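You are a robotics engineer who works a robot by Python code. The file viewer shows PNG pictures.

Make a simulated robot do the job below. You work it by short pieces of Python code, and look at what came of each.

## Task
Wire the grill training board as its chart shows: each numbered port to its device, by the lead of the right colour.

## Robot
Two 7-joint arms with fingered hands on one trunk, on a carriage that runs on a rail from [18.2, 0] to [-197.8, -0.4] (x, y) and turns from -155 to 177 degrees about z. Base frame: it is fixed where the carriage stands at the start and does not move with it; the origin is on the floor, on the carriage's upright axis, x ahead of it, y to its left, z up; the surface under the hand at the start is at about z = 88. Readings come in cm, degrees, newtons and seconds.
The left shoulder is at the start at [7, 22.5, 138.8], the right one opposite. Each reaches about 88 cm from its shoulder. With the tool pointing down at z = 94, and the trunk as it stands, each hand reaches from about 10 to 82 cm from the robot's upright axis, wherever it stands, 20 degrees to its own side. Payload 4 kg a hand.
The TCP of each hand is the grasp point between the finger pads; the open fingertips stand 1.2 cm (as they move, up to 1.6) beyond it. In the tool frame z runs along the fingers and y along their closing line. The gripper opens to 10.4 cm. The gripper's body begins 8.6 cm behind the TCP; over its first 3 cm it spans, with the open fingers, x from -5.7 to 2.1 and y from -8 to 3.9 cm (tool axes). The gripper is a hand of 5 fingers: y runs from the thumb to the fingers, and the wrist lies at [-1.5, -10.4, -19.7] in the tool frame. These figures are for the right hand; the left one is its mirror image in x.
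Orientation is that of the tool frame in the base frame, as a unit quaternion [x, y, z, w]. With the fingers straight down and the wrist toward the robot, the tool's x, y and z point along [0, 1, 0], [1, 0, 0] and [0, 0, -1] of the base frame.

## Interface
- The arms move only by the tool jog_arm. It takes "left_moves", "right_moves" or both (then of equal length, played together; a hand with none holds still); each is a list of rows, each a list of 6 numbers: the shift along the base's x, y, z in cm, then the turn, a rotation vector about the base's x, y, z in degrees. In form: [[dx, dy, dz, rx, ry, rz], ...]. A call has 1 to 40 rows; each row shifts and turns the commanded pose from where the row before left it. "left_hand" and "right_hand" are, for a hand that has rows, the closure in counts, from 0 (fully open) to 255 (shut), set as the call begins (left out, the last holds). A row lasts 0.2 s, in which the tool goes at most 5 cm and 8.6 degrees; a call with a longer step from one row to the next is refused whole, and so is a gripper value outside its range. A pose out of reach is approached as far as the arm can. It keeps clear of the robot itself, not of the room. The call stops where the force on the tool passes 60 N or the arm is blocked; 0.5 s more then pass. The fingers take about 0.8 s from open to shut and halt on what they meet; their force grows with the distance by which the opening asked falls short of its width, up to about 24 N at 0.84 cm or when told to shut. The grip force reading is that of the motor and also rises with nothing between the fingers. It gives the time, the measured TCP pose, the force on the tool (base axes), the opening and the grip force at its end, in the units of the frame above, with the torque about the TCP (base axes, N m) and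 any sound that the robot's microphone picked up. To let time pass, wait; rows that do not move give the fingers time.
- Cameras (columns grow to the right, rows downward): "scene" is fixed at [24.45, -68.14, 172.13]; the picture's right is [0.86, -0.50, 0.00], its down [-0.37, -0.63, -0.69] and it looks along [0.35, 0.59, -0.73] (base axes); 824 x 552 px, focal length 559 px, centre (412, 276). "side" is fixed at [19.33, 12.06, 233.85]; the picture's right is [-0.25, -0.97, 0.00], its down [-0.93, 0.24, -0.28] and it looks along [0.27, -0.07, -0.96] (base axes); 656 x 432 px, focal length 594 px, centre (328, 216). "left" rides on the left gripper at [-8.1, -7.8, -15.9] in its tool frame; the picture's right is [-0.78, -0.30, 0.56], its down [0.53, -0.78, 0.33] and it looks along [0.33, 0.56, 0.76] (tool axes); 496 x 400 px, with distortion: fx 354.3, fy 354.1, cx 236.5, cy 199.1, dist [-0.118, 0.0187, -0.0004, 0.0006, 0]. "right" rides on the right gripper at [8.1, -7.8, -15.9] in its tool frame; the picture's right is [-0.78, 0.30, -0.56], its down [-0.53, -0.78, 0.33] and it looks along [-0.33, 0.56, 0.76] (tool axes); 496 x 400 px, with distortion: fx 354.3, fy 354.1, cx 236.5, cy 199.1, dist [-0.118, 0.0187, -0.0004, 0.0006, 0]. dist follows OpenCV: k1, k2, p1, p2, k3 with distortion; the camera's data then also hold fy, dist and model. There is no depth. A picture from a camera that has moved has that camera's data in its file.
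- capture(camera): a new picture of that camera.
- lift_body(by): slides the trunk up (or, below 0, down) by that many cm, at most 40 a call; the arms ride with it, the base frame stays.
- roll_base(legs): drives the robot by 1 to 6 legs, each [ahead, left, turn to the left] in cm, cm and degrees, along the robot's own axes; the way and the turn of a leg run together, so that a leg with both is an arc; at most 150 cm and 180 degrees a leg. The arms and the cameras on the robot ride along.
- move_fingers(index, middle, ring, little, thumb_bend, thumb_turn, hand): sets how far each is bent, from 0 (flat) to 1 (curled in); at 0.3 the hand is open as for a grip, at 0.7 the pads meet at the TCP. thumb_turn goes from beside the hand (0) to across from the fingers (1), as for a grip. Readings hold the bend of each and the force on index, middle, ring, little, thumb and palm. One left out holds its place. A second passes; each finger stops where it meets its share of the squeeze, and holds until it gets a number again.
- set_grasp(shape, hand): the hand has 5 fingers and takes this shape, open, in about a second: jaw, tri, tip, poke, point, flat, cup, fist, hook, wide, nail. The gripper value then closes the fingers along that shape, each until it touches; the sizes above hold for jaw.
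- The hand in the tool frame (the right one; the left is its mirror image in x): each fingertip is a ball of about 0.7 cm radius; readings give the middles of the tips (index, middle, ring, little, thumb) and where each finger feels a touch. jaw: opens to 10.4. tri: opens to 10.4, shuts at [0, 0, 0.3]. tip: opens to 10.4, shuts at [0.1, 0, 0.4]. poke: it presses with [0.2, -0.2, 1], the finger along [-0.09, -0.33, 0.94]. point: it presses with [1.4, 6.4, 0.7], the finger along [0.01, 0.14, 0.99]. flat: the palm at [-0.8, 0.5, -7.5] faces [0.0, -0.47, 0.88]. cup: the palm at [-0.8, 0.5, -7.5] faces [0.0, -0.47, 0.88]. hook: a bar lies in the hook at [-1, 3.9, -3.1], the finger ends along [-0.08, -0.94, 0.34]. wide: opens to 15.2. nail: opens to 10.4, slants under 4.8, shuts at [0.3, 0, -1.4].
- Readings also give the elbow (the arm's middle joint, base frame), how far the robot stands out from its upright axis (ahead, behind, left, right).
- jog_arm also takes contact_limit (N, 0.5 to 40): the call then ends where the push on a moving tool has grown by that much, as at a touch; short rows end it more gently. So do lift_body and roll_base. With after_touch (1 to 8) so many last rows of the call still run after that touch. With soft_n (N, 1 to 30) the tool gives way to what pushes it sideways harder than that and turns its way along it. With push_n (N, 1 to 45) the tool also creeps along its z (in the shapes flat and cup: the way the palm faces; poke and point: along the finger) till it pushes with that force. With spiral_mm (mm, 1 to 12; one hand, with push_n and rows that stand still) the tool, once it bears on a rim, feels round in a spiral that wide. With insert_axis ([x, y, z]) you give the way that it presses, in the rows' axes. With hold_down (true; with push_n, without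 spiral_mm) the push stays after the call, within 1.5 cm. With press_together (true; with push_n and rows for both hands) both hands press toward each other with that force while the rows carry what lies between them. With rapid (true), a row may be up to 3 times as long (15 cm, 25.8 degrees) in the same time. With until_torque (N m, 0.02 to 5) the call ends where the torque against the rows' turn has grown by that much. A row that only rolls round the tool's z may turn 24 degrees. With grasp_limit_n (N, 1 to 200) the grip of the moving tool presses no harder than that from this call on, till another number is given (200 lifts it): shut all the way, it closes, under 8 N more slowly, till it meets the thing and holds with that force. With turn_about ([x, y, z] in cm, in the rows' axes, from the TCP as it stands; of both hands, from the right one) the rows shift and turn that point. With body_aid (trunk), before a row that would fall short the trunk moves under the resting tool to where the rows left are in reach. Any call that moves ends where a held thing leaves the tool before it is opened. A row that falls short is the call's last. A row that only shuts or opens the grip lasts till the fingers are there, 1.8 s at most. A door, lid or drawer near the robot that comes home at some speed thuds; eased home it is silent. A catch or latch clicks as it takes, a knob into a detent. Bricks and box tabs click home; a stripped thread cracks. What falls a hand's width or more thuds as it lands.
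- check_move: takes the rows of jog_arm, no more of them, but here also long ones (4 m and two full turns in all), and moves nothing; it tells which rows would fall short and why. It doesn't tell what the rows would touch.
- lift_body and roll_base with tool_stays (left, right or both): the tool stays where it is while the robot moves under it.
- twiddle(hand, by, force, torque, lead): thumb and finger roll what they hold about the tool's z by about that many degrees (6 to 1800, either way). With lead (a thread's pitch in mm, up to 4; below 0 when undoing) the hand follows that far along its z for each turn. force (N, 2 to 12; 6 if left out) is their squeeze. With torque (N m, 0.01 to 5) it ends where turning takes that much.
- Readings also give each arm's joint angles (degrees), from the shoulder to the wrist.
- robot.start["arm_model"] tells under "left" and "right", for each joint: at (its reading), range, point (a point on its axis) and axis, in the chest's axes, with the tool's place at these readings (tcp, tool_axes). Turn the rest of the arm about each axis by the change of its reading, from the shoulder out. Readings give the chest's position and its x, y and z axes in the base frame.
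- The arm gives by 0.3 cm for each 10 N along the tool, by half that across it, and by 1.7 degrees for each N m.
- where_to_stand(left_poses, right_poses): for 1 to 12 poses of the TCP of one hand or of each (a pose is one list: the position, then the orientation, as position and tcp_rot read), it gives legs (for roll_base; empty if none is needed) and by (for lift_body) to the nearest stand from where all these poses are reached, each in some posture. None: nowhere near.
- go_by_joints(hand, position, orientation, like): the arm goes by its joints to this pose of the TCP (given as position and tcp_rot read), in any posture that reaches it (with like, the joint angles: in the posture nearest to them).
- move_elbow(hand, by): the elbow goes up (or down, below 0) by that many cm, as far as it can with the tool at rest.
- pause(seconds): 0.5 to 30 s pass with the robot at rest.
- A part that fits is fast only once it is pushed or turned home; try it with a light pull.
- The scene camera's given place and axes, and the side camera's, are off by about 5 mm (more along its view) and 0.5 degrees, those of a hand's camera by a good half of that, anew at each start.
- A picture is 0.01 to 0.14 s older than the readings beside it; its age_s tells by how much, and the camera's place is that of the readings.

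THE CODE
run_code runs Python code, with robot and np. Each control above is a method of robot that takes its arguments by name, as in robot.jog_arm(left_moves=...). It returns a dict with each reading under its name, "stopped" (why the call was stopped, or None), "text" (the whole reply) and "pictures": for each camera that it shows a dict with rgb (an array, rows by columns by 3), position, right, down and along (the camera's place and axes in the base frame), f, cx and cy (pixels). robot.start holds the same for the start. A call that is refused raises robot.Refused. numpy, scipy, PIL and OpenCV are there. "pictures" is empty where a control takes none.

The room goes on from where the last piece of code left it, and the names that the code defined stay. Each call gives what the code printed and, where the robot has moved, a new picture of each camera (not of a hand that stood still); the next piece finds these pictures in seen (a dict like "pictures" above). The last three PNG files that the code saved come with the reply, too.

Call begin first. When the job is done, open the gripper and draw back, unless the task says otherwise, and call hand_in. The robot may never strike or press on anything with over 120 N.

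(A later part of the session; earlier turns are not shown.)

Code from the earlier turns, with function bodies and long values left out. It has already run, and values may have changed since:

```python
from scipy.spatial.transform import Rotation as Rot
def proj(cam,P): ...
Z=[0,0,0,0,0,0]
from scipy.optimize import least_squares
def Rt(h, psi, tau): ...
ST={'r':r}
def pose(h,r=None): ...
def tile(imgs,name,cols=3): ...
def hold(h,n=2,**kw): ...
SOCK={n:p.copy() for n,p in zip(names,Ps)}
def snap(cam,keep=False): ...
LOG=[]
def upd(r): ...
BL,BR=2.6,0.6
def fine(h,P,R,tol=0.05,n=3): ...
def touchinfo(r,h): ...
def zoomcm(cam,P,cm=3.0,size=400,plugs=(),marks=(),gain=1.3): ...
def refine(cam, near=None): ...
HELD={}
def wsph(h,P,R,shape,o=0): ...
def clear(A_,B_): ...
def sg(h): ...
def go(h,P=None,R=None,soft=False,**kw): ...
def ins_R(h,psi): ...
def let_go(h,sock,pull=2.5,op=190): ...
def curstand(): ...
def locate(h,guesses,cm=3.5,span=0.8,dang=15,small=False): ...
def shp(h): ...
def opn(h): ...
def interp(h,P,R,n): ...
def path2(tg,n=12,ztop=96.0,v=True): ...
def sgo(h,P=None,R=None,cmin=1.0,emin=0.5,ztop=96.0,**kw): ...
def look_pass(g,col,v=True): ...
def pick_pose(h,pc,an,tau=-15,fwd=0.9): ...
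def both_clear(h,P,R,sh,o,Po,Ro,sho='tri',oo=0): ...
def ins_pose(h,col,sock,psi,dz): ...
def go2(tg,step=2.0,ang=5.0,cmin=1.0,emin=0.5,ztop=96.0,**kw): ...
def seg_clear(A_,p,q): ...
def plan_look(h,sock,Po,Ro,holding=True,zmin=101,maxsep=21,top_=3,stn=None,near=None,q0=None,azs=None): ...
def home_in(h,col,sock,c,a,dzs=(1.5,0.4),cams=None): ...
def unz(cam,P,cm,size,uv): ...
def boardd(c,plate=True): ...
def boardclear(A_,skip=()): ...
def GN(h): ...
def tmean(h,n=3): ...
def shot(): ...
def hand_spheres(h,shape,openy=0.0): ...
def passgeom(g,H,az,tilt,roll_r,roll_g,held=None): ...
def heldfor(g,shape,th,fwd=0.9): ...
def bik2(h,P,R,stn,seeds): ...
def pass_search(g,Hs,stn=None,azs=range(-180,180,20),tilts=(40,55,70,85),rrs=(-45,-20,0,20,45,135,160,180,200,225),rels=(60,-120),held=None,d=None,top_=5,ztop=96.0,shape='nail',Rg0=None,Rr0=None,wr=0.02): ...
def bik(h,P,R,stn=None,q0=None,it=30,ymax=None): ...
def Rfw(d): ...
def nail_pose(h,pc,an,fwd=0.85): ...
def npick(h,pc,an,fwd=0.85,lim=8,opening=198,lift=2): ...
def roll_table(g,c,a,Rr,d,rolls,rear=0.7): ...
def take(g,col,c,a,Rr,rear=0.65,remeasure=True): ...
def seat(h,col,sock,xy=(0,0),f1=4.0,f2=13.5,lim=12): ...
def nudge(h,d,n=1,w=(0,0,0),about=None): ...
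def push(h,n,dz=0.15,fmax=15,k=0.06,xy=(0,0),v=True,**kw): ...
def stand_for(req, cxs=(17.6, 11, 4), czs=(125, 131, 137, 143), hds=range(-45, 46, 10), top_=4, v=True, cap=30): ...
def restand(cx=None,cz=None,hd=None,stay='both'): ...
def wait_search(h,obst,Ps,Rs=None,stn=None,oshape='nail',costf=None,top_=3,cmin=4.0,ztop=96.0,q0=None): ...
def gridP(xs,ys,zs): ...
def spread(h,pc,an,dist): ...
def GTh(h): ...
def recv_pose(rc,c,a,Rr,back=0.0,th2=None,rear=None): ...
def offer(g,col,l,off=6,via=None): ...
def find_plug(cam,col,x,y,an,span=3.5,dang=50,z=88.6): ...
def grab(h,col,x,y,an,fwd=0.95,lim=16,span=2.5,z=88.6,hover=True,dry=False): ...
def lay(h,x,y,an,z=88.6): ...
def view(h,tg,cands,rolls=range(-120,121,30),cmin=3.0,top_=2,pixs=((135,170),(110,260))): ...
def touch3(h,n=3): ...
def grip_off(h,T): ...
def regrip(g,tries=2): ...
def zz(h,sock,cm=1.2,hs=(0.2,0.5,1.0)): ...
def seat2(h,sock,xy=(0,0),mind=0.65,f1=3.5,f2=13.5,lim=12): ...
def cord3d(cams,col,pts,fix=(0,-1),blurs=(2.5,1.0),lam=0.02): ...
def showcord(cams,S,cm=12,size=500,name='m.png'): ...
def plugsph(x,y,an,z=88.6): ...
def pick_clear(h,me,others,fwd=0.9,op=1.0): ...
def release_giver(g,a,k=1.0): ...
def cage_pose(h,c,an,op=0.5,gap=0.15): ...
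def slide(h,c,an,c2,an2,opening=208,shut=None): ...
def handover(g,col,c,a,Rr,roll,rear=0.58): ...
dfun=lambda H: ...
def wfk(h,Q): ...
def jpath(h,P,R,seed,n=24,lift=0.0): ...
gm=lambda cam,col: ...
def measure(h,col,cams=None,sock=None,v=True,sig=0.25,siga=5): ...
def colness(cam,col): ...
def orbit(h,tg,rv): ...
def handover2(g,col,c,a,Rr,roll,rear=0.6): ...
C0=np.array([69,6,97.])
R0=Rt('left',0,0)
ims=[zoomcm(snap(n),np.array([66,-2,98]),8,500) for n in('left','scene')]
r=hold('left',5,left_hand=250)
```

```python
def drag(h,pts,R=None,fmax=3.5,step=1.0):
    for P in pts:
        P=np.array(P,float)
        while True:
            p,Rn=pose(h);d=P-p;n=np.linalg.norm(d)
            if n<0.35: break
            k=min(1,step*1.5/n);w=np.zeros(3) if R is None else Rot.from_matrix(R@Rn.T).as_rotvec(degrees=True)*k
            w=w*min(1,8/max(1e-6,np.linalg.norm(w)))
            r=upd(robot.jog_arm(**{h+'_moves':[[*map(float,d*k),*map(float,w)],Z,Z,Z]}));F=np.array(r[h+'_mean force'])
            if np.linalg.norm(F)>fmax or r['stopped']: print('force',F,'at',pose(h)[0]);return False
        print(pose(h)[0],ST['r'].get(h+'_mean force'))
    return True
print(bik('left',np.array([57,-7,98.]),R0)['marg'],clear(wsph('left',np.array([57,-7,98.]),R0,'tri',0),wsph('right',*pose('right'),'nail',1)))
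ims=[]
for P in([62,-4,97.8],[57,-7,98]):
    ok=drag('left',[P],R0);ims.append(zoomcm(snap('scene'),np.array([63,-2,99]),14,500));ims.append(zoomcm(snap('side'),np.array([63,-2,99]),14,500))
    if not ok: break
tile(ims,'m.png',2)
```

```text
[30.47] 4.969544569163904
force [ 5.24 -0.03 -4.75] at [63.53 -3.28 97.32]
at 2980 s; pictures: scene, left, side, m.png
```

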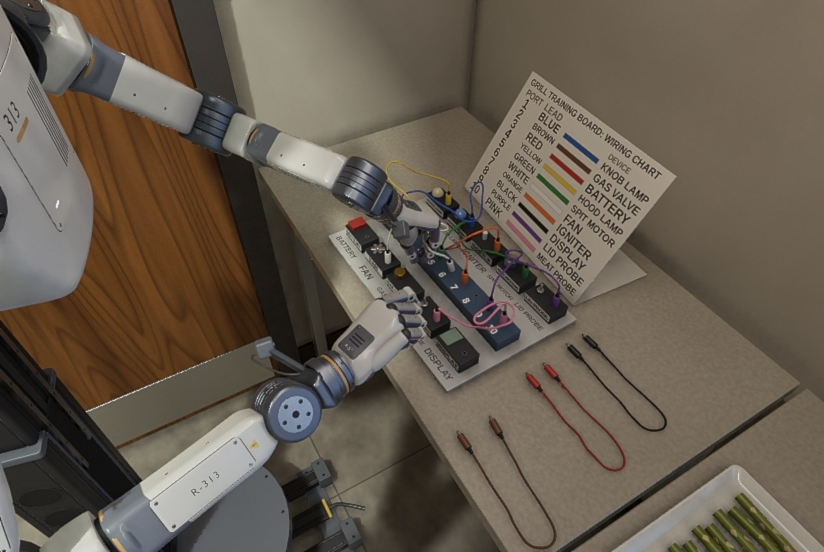

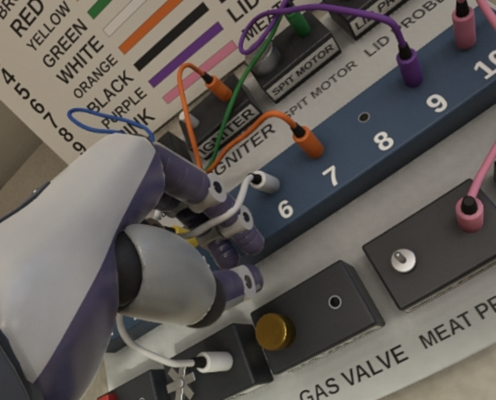

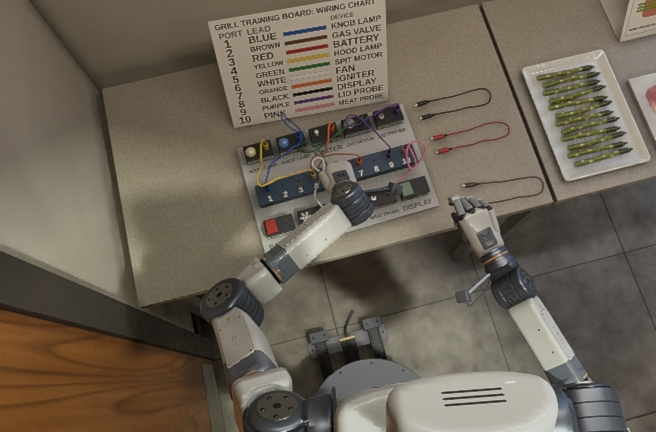

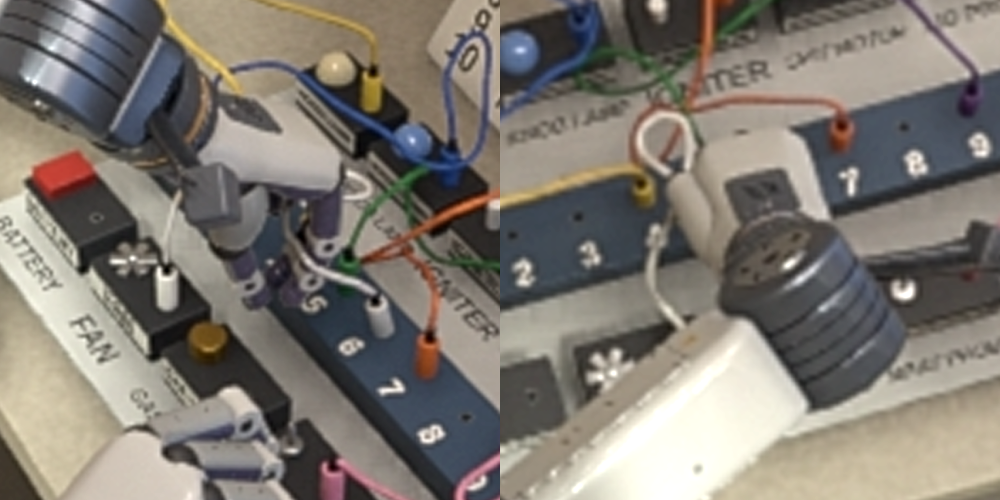

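```python
go('left',[66,-2,96.9],R0,step=0.8,v=False);print(touchinfo(hold('left',3),'left'))
hold('left',5,left_hand=178)
print(drag('left',[[68,-1.5,98.5],[68.5,-1.5,101],[67,-2,107]],R0,fmax=2.5))
cs=[snap('side'),snap('scene'),refine(snap('left'))]
tile([zoomcm(k,C0,16,640,gain=1.2) for k in cs],'m.png',3)
```

```text
{'left_mean force': [0.26, -0.12, 0.11], 'left_finger forces': [0.0, 0.0, 0.1, 0.0, 0.1, 0.0]}
[68.02 -1.33 98.49] [0.08, -0.06, 0.12]
[ 68.58  -1.37 101.02] [-0.12, -0.17, 0.29]
[ 66.98  -2.01 106.75] [0.19, 0.03, 0.36]
True
at 2991 s; pictures: scene, left, side, m.png
```

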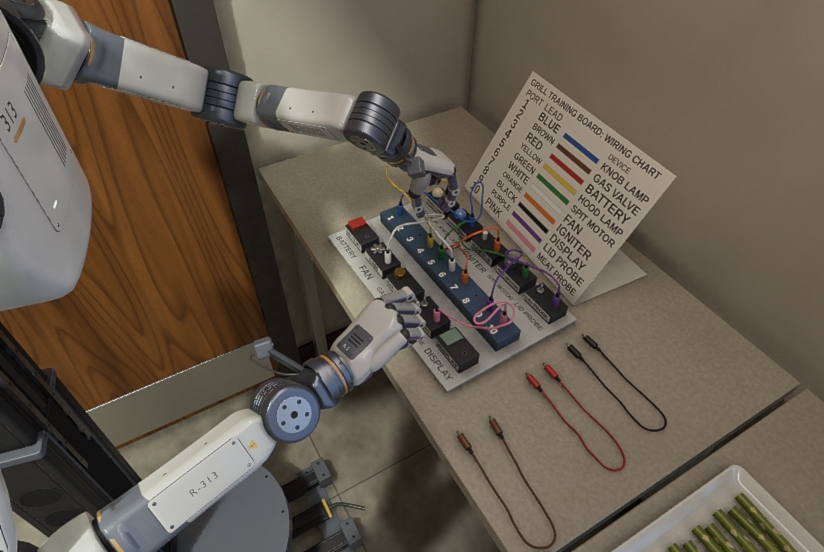

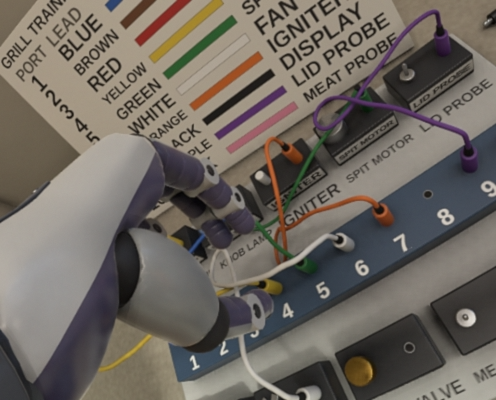

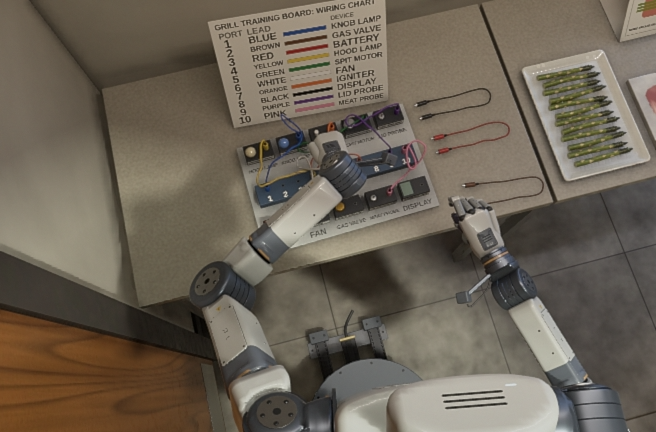

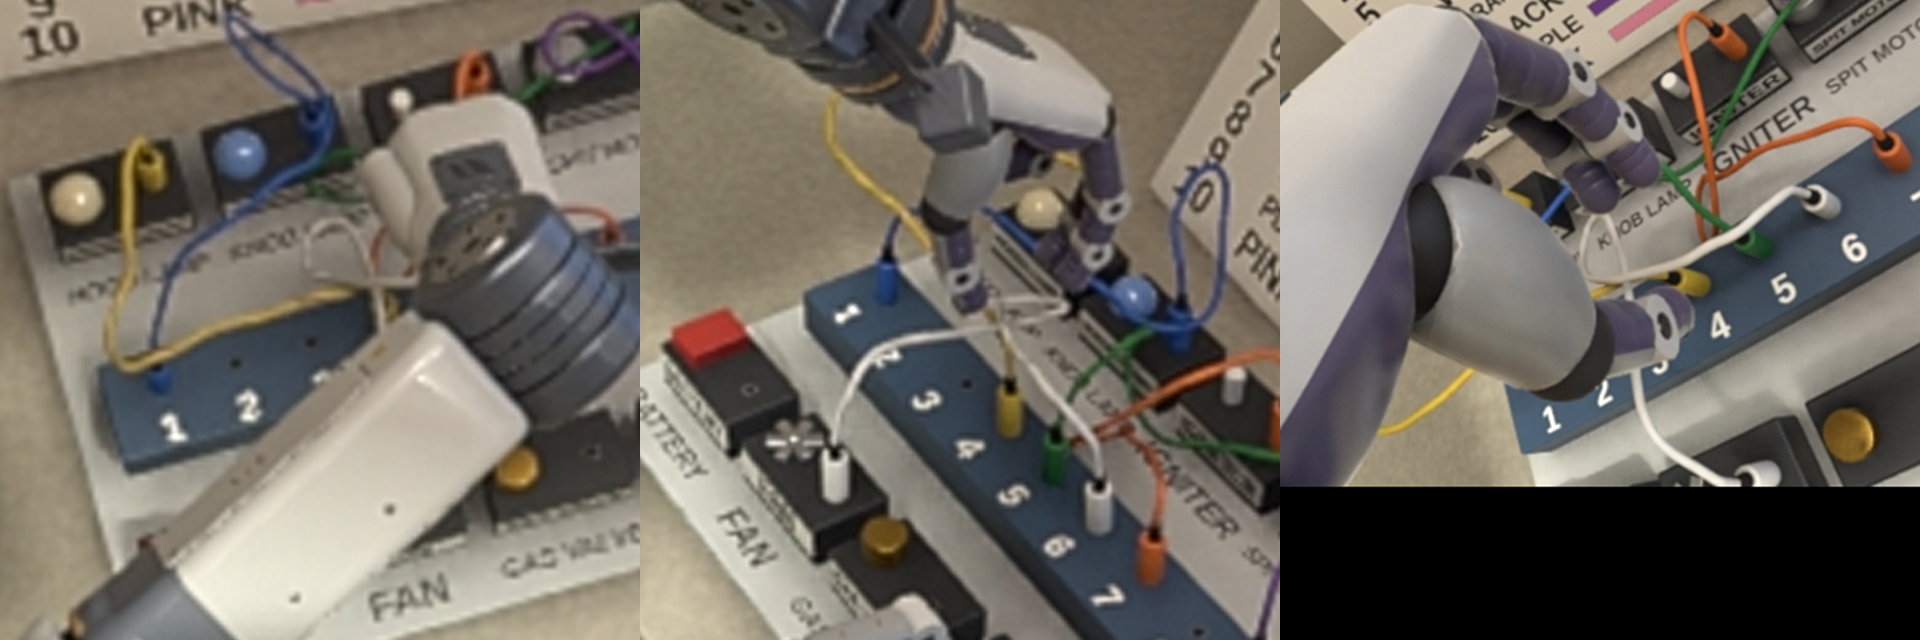

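```python
o=view('right',SOCK['p6']+[0,0,1.5],gridP((44,47),(-10,-16,-22),(99,102)),top_=2,cmin=2.0)
print([l for l in LOG[-6:]])
sgo('right',o[0][1],o[0][2],v=False)
def chk(cams,socks,cm=3,size=400):
    ims=[]
    for n in cams:
        k=refine(snap(n)) if n in('left','right') else snap(n)
        for s in socks:
            small=s in('p9','p10','lid','meat');c=SOCK[s]+[0,0,BL/2]
            ims.append(zoomcm(k,c,cm,size,[(c,np.array([0,0,-1.]),small)],gain=1.4))
    return ims
tile(chk(['right','left'],['p5','p6','p7']),'m.png')
```

```text
3.4 [ 63.1  -9.8 101.4] (44, -10, 102) occ 10.9 clr 4.2
3.6 [ 66.  -11.3 100.3] (47, -10, 102) occ 10.7 clr 3.6
[(2531.7, 'heard: snap'), (2616.8, 'heard: snap'), (2855.1, 'heard: snap'), (2938.8, 'heard: snap'), (2967.2, "stopped in row 4 (left hand): the force on the tool changed by as much as was asked; the commanded pose now lies on the row's line, as far along as the tool got"), (2970.8, "stopped in row 5 (left hand): the force on the tool changed by as much as was asked; the commanded pose now lies on the row's line, as far along as the tool got")]
path: hands 4.2 (end 4.2) | right marg 30 ely -33 env [10.9  2.9 28.7 60.3]
at 2993 s; pictures: scene, right, side, m.png
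```

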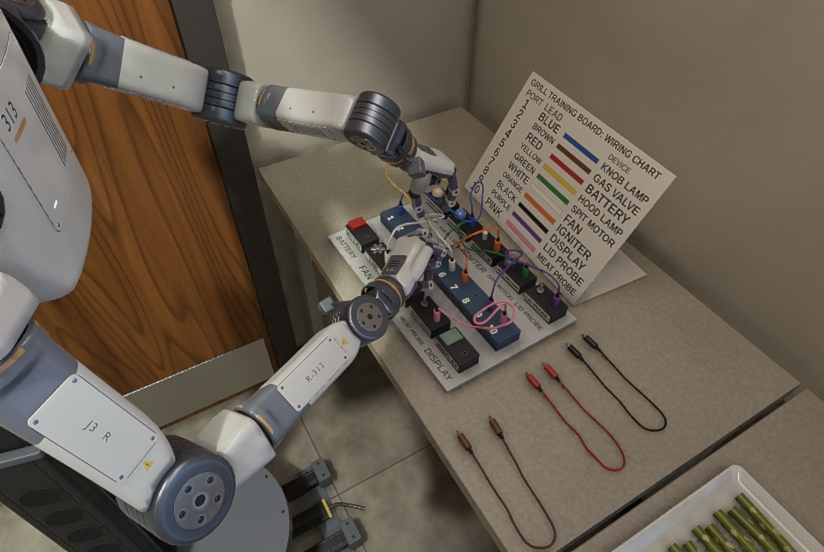

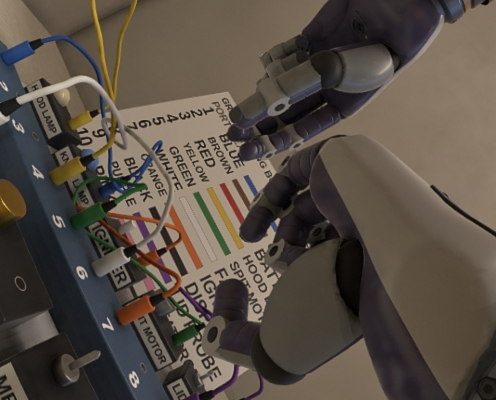

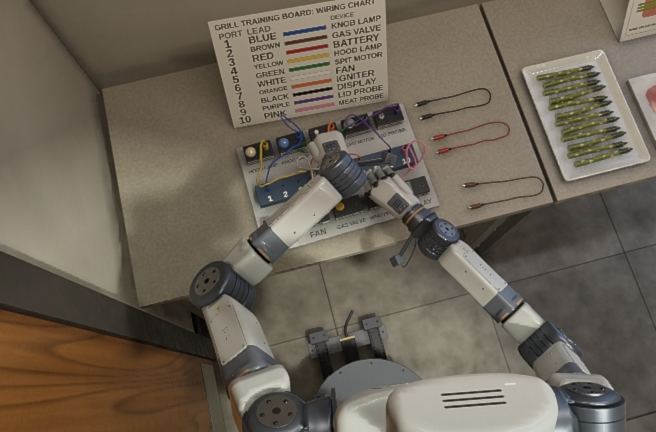

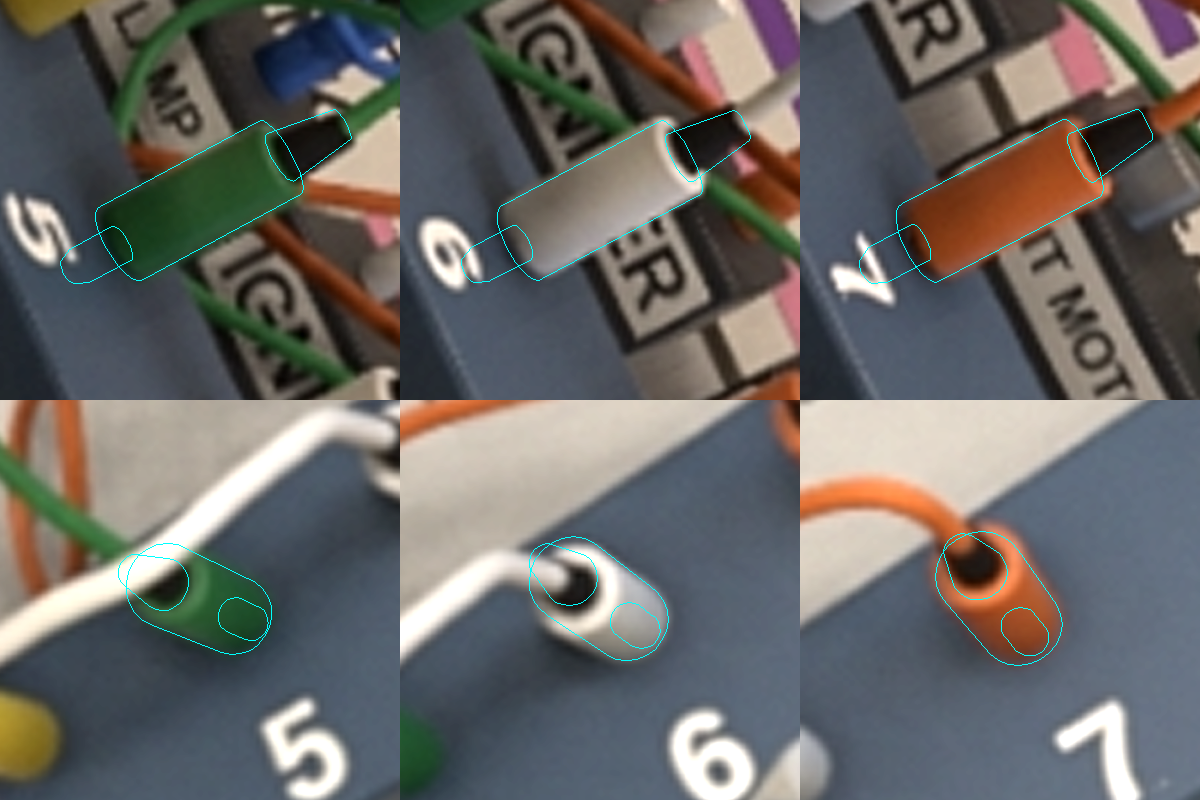

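```python
def recheck(h,col,sock,psi=5,push_f=9):
    HELD[h]=(np.array([0.25*sg(h),0.08,0.85]),np.array([0.28*sg(h),0,0.96]))
    R=ins_R(h,psi);P=SOCK[sock]+[0,0,BL/2]-R@HELD[h][0]
    sgo(h,P+[0,0,7],R,v=False,ztop=94,**{h+'_hand':185});go(h,P+[0,0,0.0],R,step=0.6,v=False,contact_limit=4);fine(h,P,R)
    r=hold(h,7,**{h+'_hand':255},grasp_limit_n=11);print('gripped',touchinfo(r,h))
    t=r.get(h+'_touch')
    if not t or t[4] is None: raise RuntimeError('no grip')
    s=push(h,12,0.13,push_f,v=False);print('snap' if s else 'no new snap',pose(h)[0]-P,ST['r'][h+'_mean force'])
    return s
Po,Ro=pose('right');sgo('right',Po+[-7,-3,1],Ro,v=False)
s=recheck('left','white','p6')
tile(chk(['right','left'],['p6']),'m.png')
```

```text
path: hands 4.2 (end 10.0) | right marg 38 ely -33 env [11.1  3.1 28.8 60.3]
path: hands 5.7 (end 5.7) | left marg 31 ely 27 env [11.9  5.9 18.9 18.4]
gripped {'left_mean force': [0.13, 0.12, 0.29], 'left_finger forces': [3.0, 3.9, 0.0, 0.0, 7.8, 0.0], 'left_touch': [[-0.48, 0.48, 0.52], [0.5, 0.56, 0.38], None, None, [0.1, -0.54, 0.26]]}
no new snap [-0.05 -0.16 -0.17] [-0.2, 0.41, 9.18]
at 3008 s; pictures: scene, right, left, side, m.png
```

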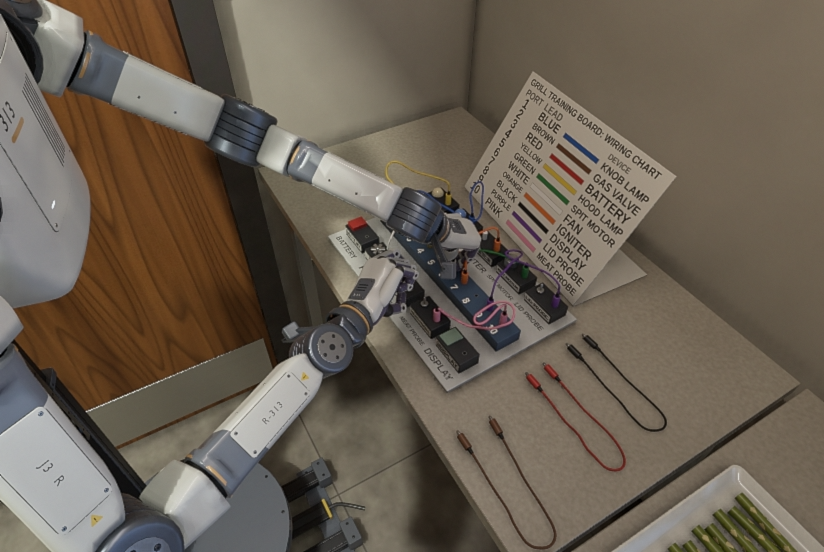

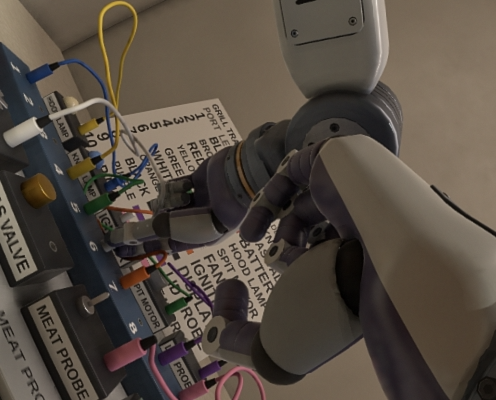

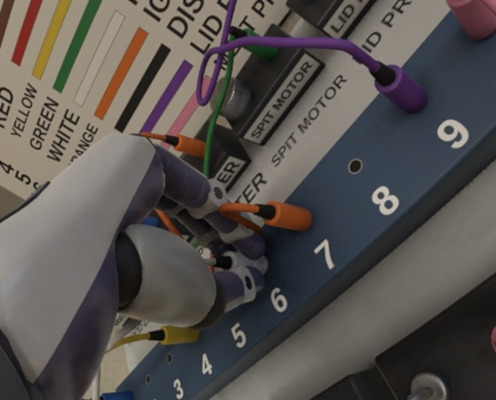

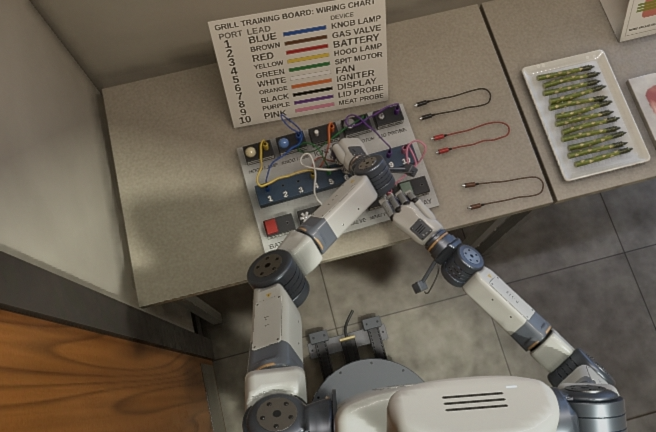

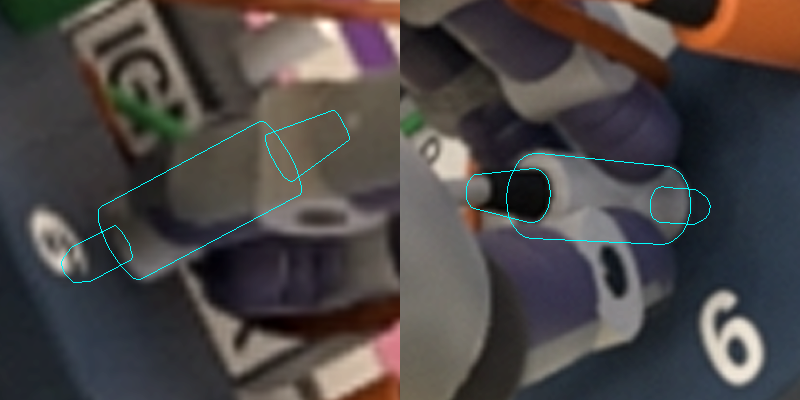

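```python
print(let_go('left','p6'))
p=pose('left')[0]
print(drag('left',[p+[-0.5,-1.0,4],[67,-4,109]],fmax=2.5))
cs=[snap('side'),snap('scene'),refine(snap('left')),refine(snap('right'))]
tile([zoomcm(k,C0,16,640,[],[SOCK[s]+[0,0,z] for s in('p2','p3') for z in(0,4,8,12)],gain=1.2) for k in cs],'m.png',2)
```

```text
pull [0.57, -0.25, -5.16] rose 0.17 gf 11.2
open 2.87 [0.1, 0.0, 0.1, 0.0, 0.1, 0.0]
[70.09 -5.5  98.39] None
True
[ 69.64  -6.39 102.49] [-0.02, 0.31, 0.08]
[ 67.03  -4.07 108.95] [-0.24, -0.01, 0.25]
True
at 3026 s; pictures: scene, left, side, m.png
```

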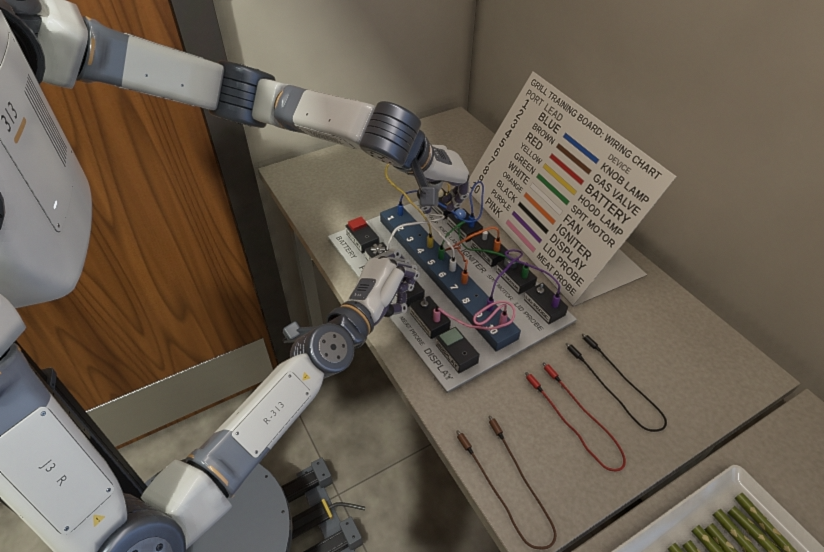

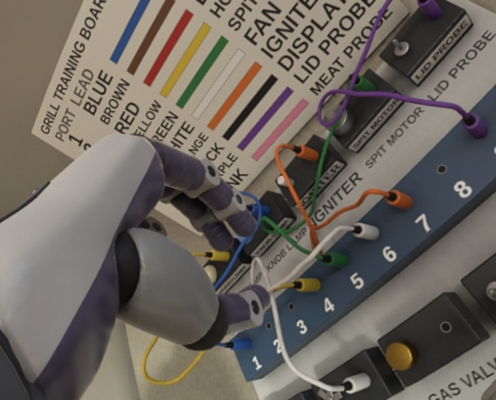

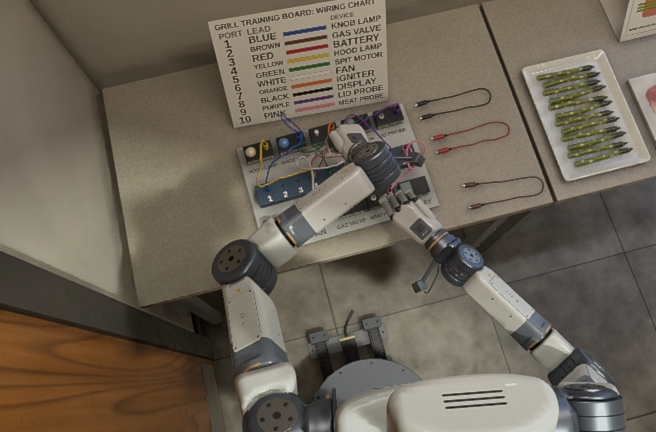

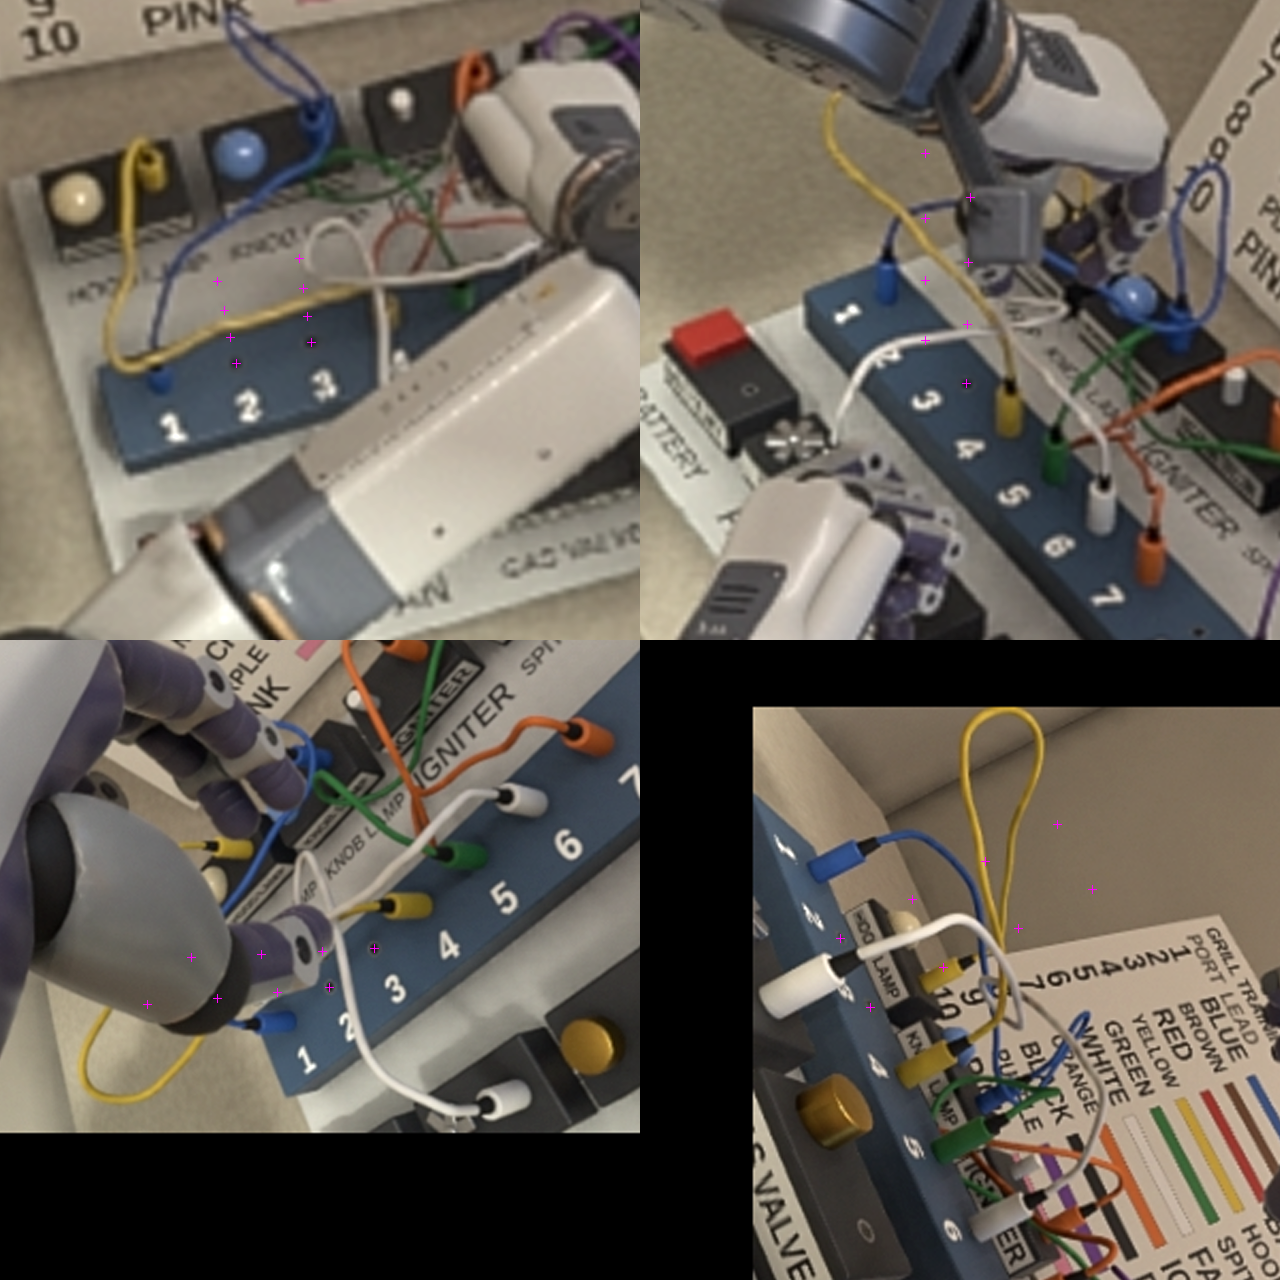

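```python
def unzoom(cam,P,cm,size,uv):
    px=np.linalg.norm(P-cam['position'])/cam['f'];half=int(round(cm/px));s=size/(2*half)
    return proj(cam,P)+(np.array(uv,float)-size/2)/s
def tri3(obs,x0):
    s_=least_squares(lambda x:np.concatenate([proj(c,x)-uv for c,uv in obs]),np.array(x0,float));return s_.x,np.abs(s_.fun).max()
U=lambda k,uv:(cs[k],unzoom(cs[k],C0,16,640,uv))
print(tri3([U(0,(112,345)),U(2,(100,455)),U(3,(365,72))],[69,17,102]))
yp=[[69.9,2.5,96],[69.8,3.8,98.3],[69,8,99.8],[68.2,12,100.5],[67.7,15.5,102],[69.5,17,104],[72.5,15.5,103.5],[76,14.3,101],[79.5,13.3,98.8],[80.5,12.4,96]]
yp,YS=cord3d(cs,'yellow',yp,blurs=(2.5,1.0),lam=0.1);print(yp.round(1),np.linalg.norm(np.diff(YS,axis=0),axis=1).sum())
tile([zoomcm(k,C0,16,640,[],list(YS[::3]),gain=1.2) for k in cs],'m.png',2)
```

```text
(array([ 67.53,  16.11, 104.26]), np.float64(0.27956888448773043))
[[ 69.9   2.5  96. ]
 [ 69.6   3.8  98. ]
 [ 68.9   8.3  99.6]
 [ 68.2  12.3 100.6]
 [ 67.2  15.6 102.1]
 [ 68.5  17.1 104.3]
 [ 72.1  15.  103.1]
 [ 75.8  14.1 100.5]
 [ 79.1  12.8  98.2]
 [ 80.5  12.4  96. ]] 34.44936480890178
at 3026 s; pictures: m.png
```

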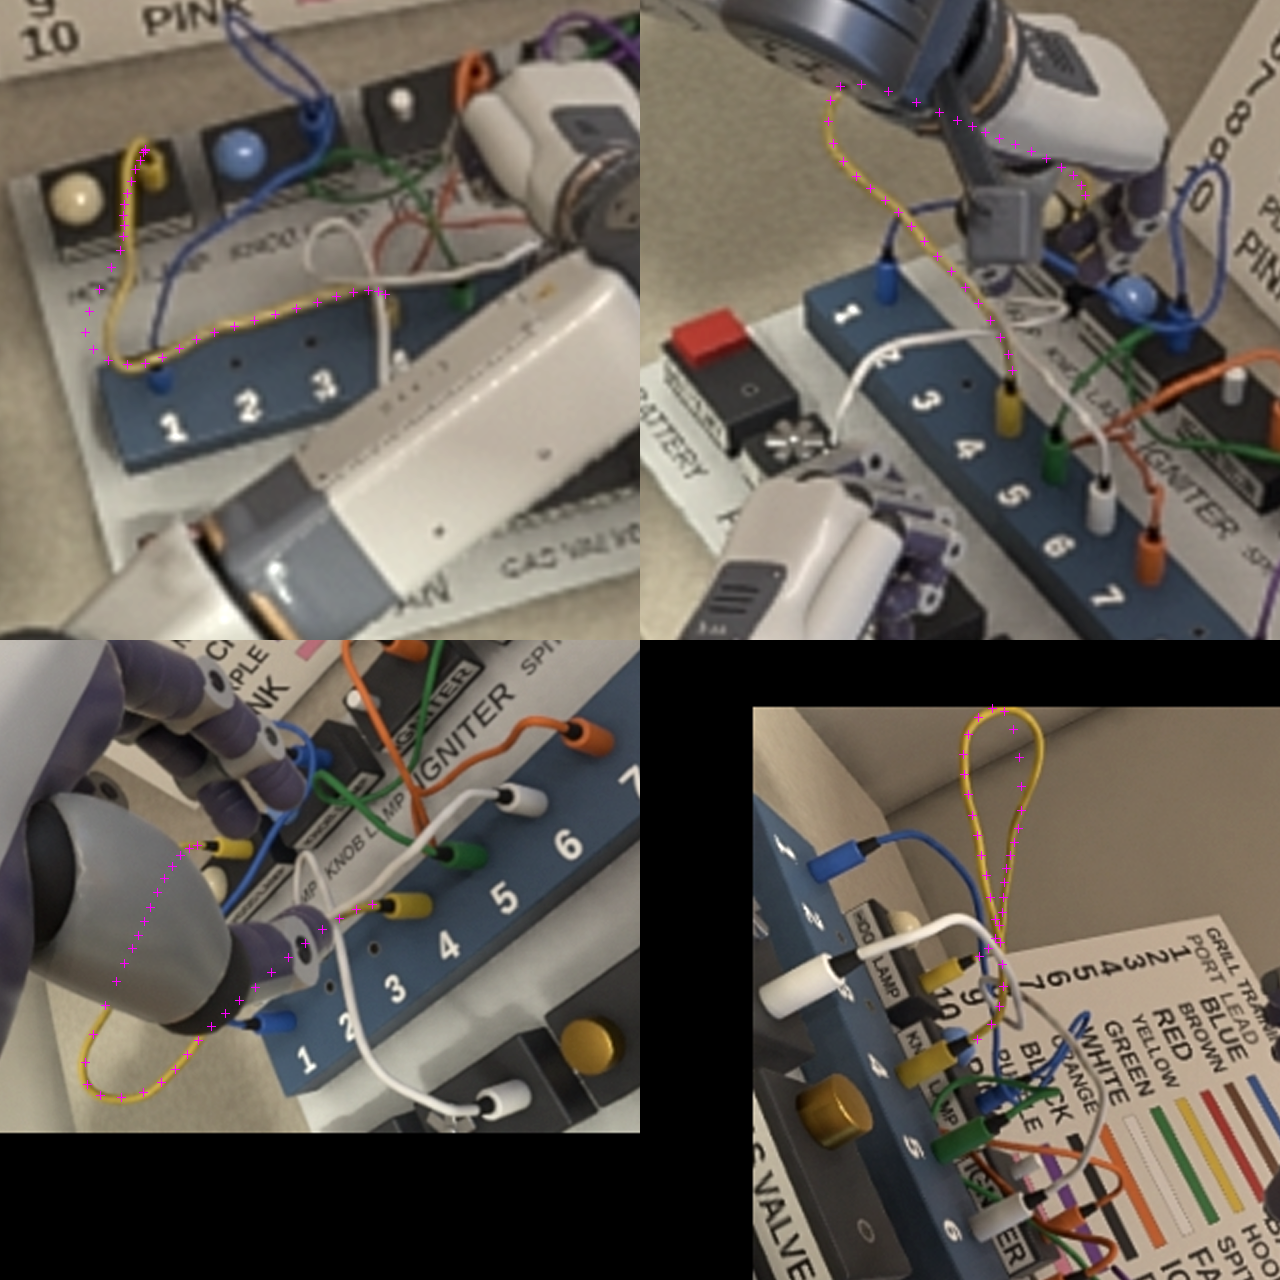

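```python
Po,Ro=pose('right');sgo('right',Po+[-3,-5,2],Ro,v=False)
R1=Rt('left',10,0)
sgo('left',[63,8.5,107],R1,v=False,left_hand=255,grasp_limit_n=4)
print(drag('left',[[63.3,8.5,98.6]],R1,fmax=2.5))
ims=[]
for P,ps in(([69,8.5,98.4],15),([74,7.5,98.6],35),([77.5,5.5,99.0],50)):
    ok=drag('left',[P],Rt('left',ps,0),fmax=3.0);ims.append(zoomcm(snap('right'),C0+[4,2,2],14,500));ims.append(zoomcm(snap('side'),C0+[4,2,2],14,500))
    if not ok: break
tile(ims,'m.png',2)
```

```text
path: hands 9.2 (end 10.7) | right marg 39 ely -37 env [12.   5.8 35.3 62.8]
path: hands 10.8 (end 19.0) | left marg 21 ely 39 env [17.9  9.9 25.4  6.5]
[63.24  8.45 98.58] [0.33, 0.0, 0.14]
True
[69.16  8.45 98.29] [0.14, -0.47, 0.07]
[73.96  7.45 98.77] [-1.06, -0.85, 0.12]
[77.61  5.66 99.04] [-2.66, -0.43, -0.91]
at 3052 s; pictures: scene, right, left, side, m.png
```

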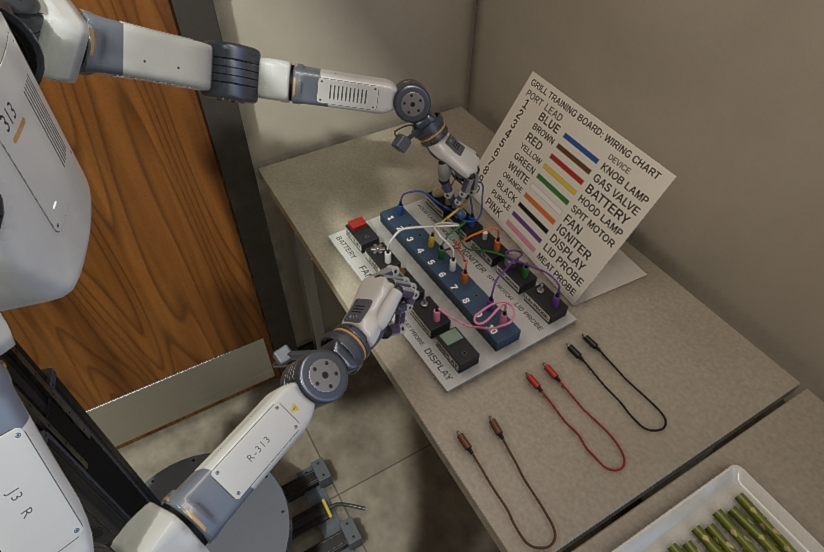

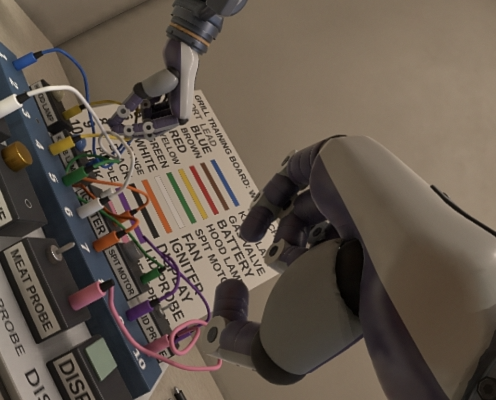

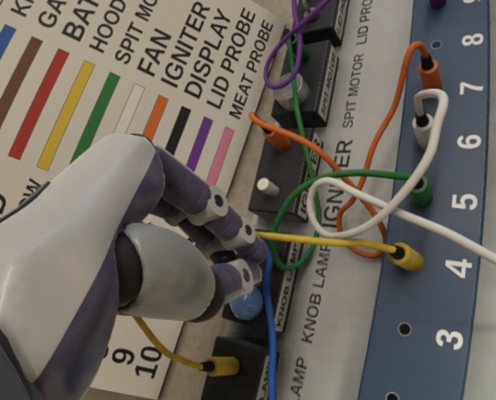

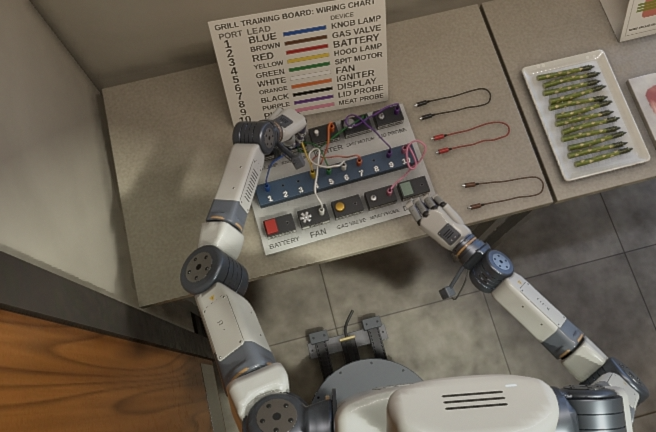

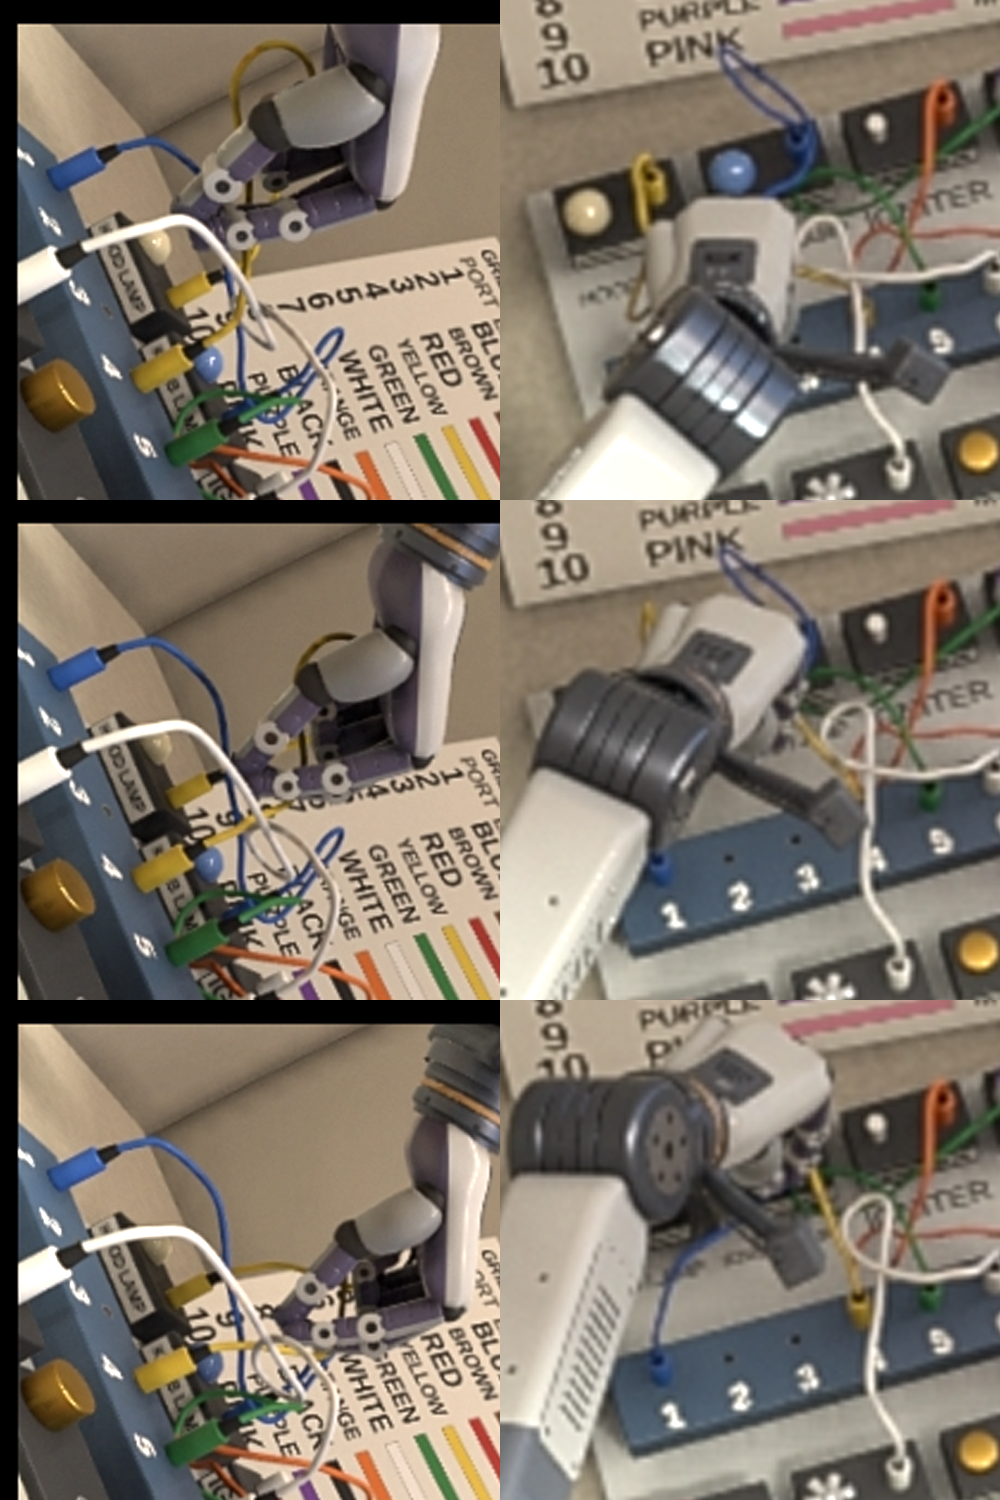

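```python
upd(robot.pause(seconds=8));print(ST['r']['left_mean force'])
print(drag('left',[[75.5,6.5,102],[72,6,109]],Rt('left',35,0),fmax=3.2))
cs=[snap('side'),snap('scene'),refine(snap('left')),refine(snap('right'))]
tile([zoomcm(k,C0,16,640,[],[SOCK[s]+[0,0,z] for s in('p2','p3') for z in(0,4,8,12)],gain=1.2) for k in cs],'m.png',2)
```

```text
[-2.19, -0.16, -0.61]
force [-2.89 -0.69 -1.25] at [ 75.94   6.27 101.38]
False
at 3067 s; pictures: scene, left, side, m.png
```

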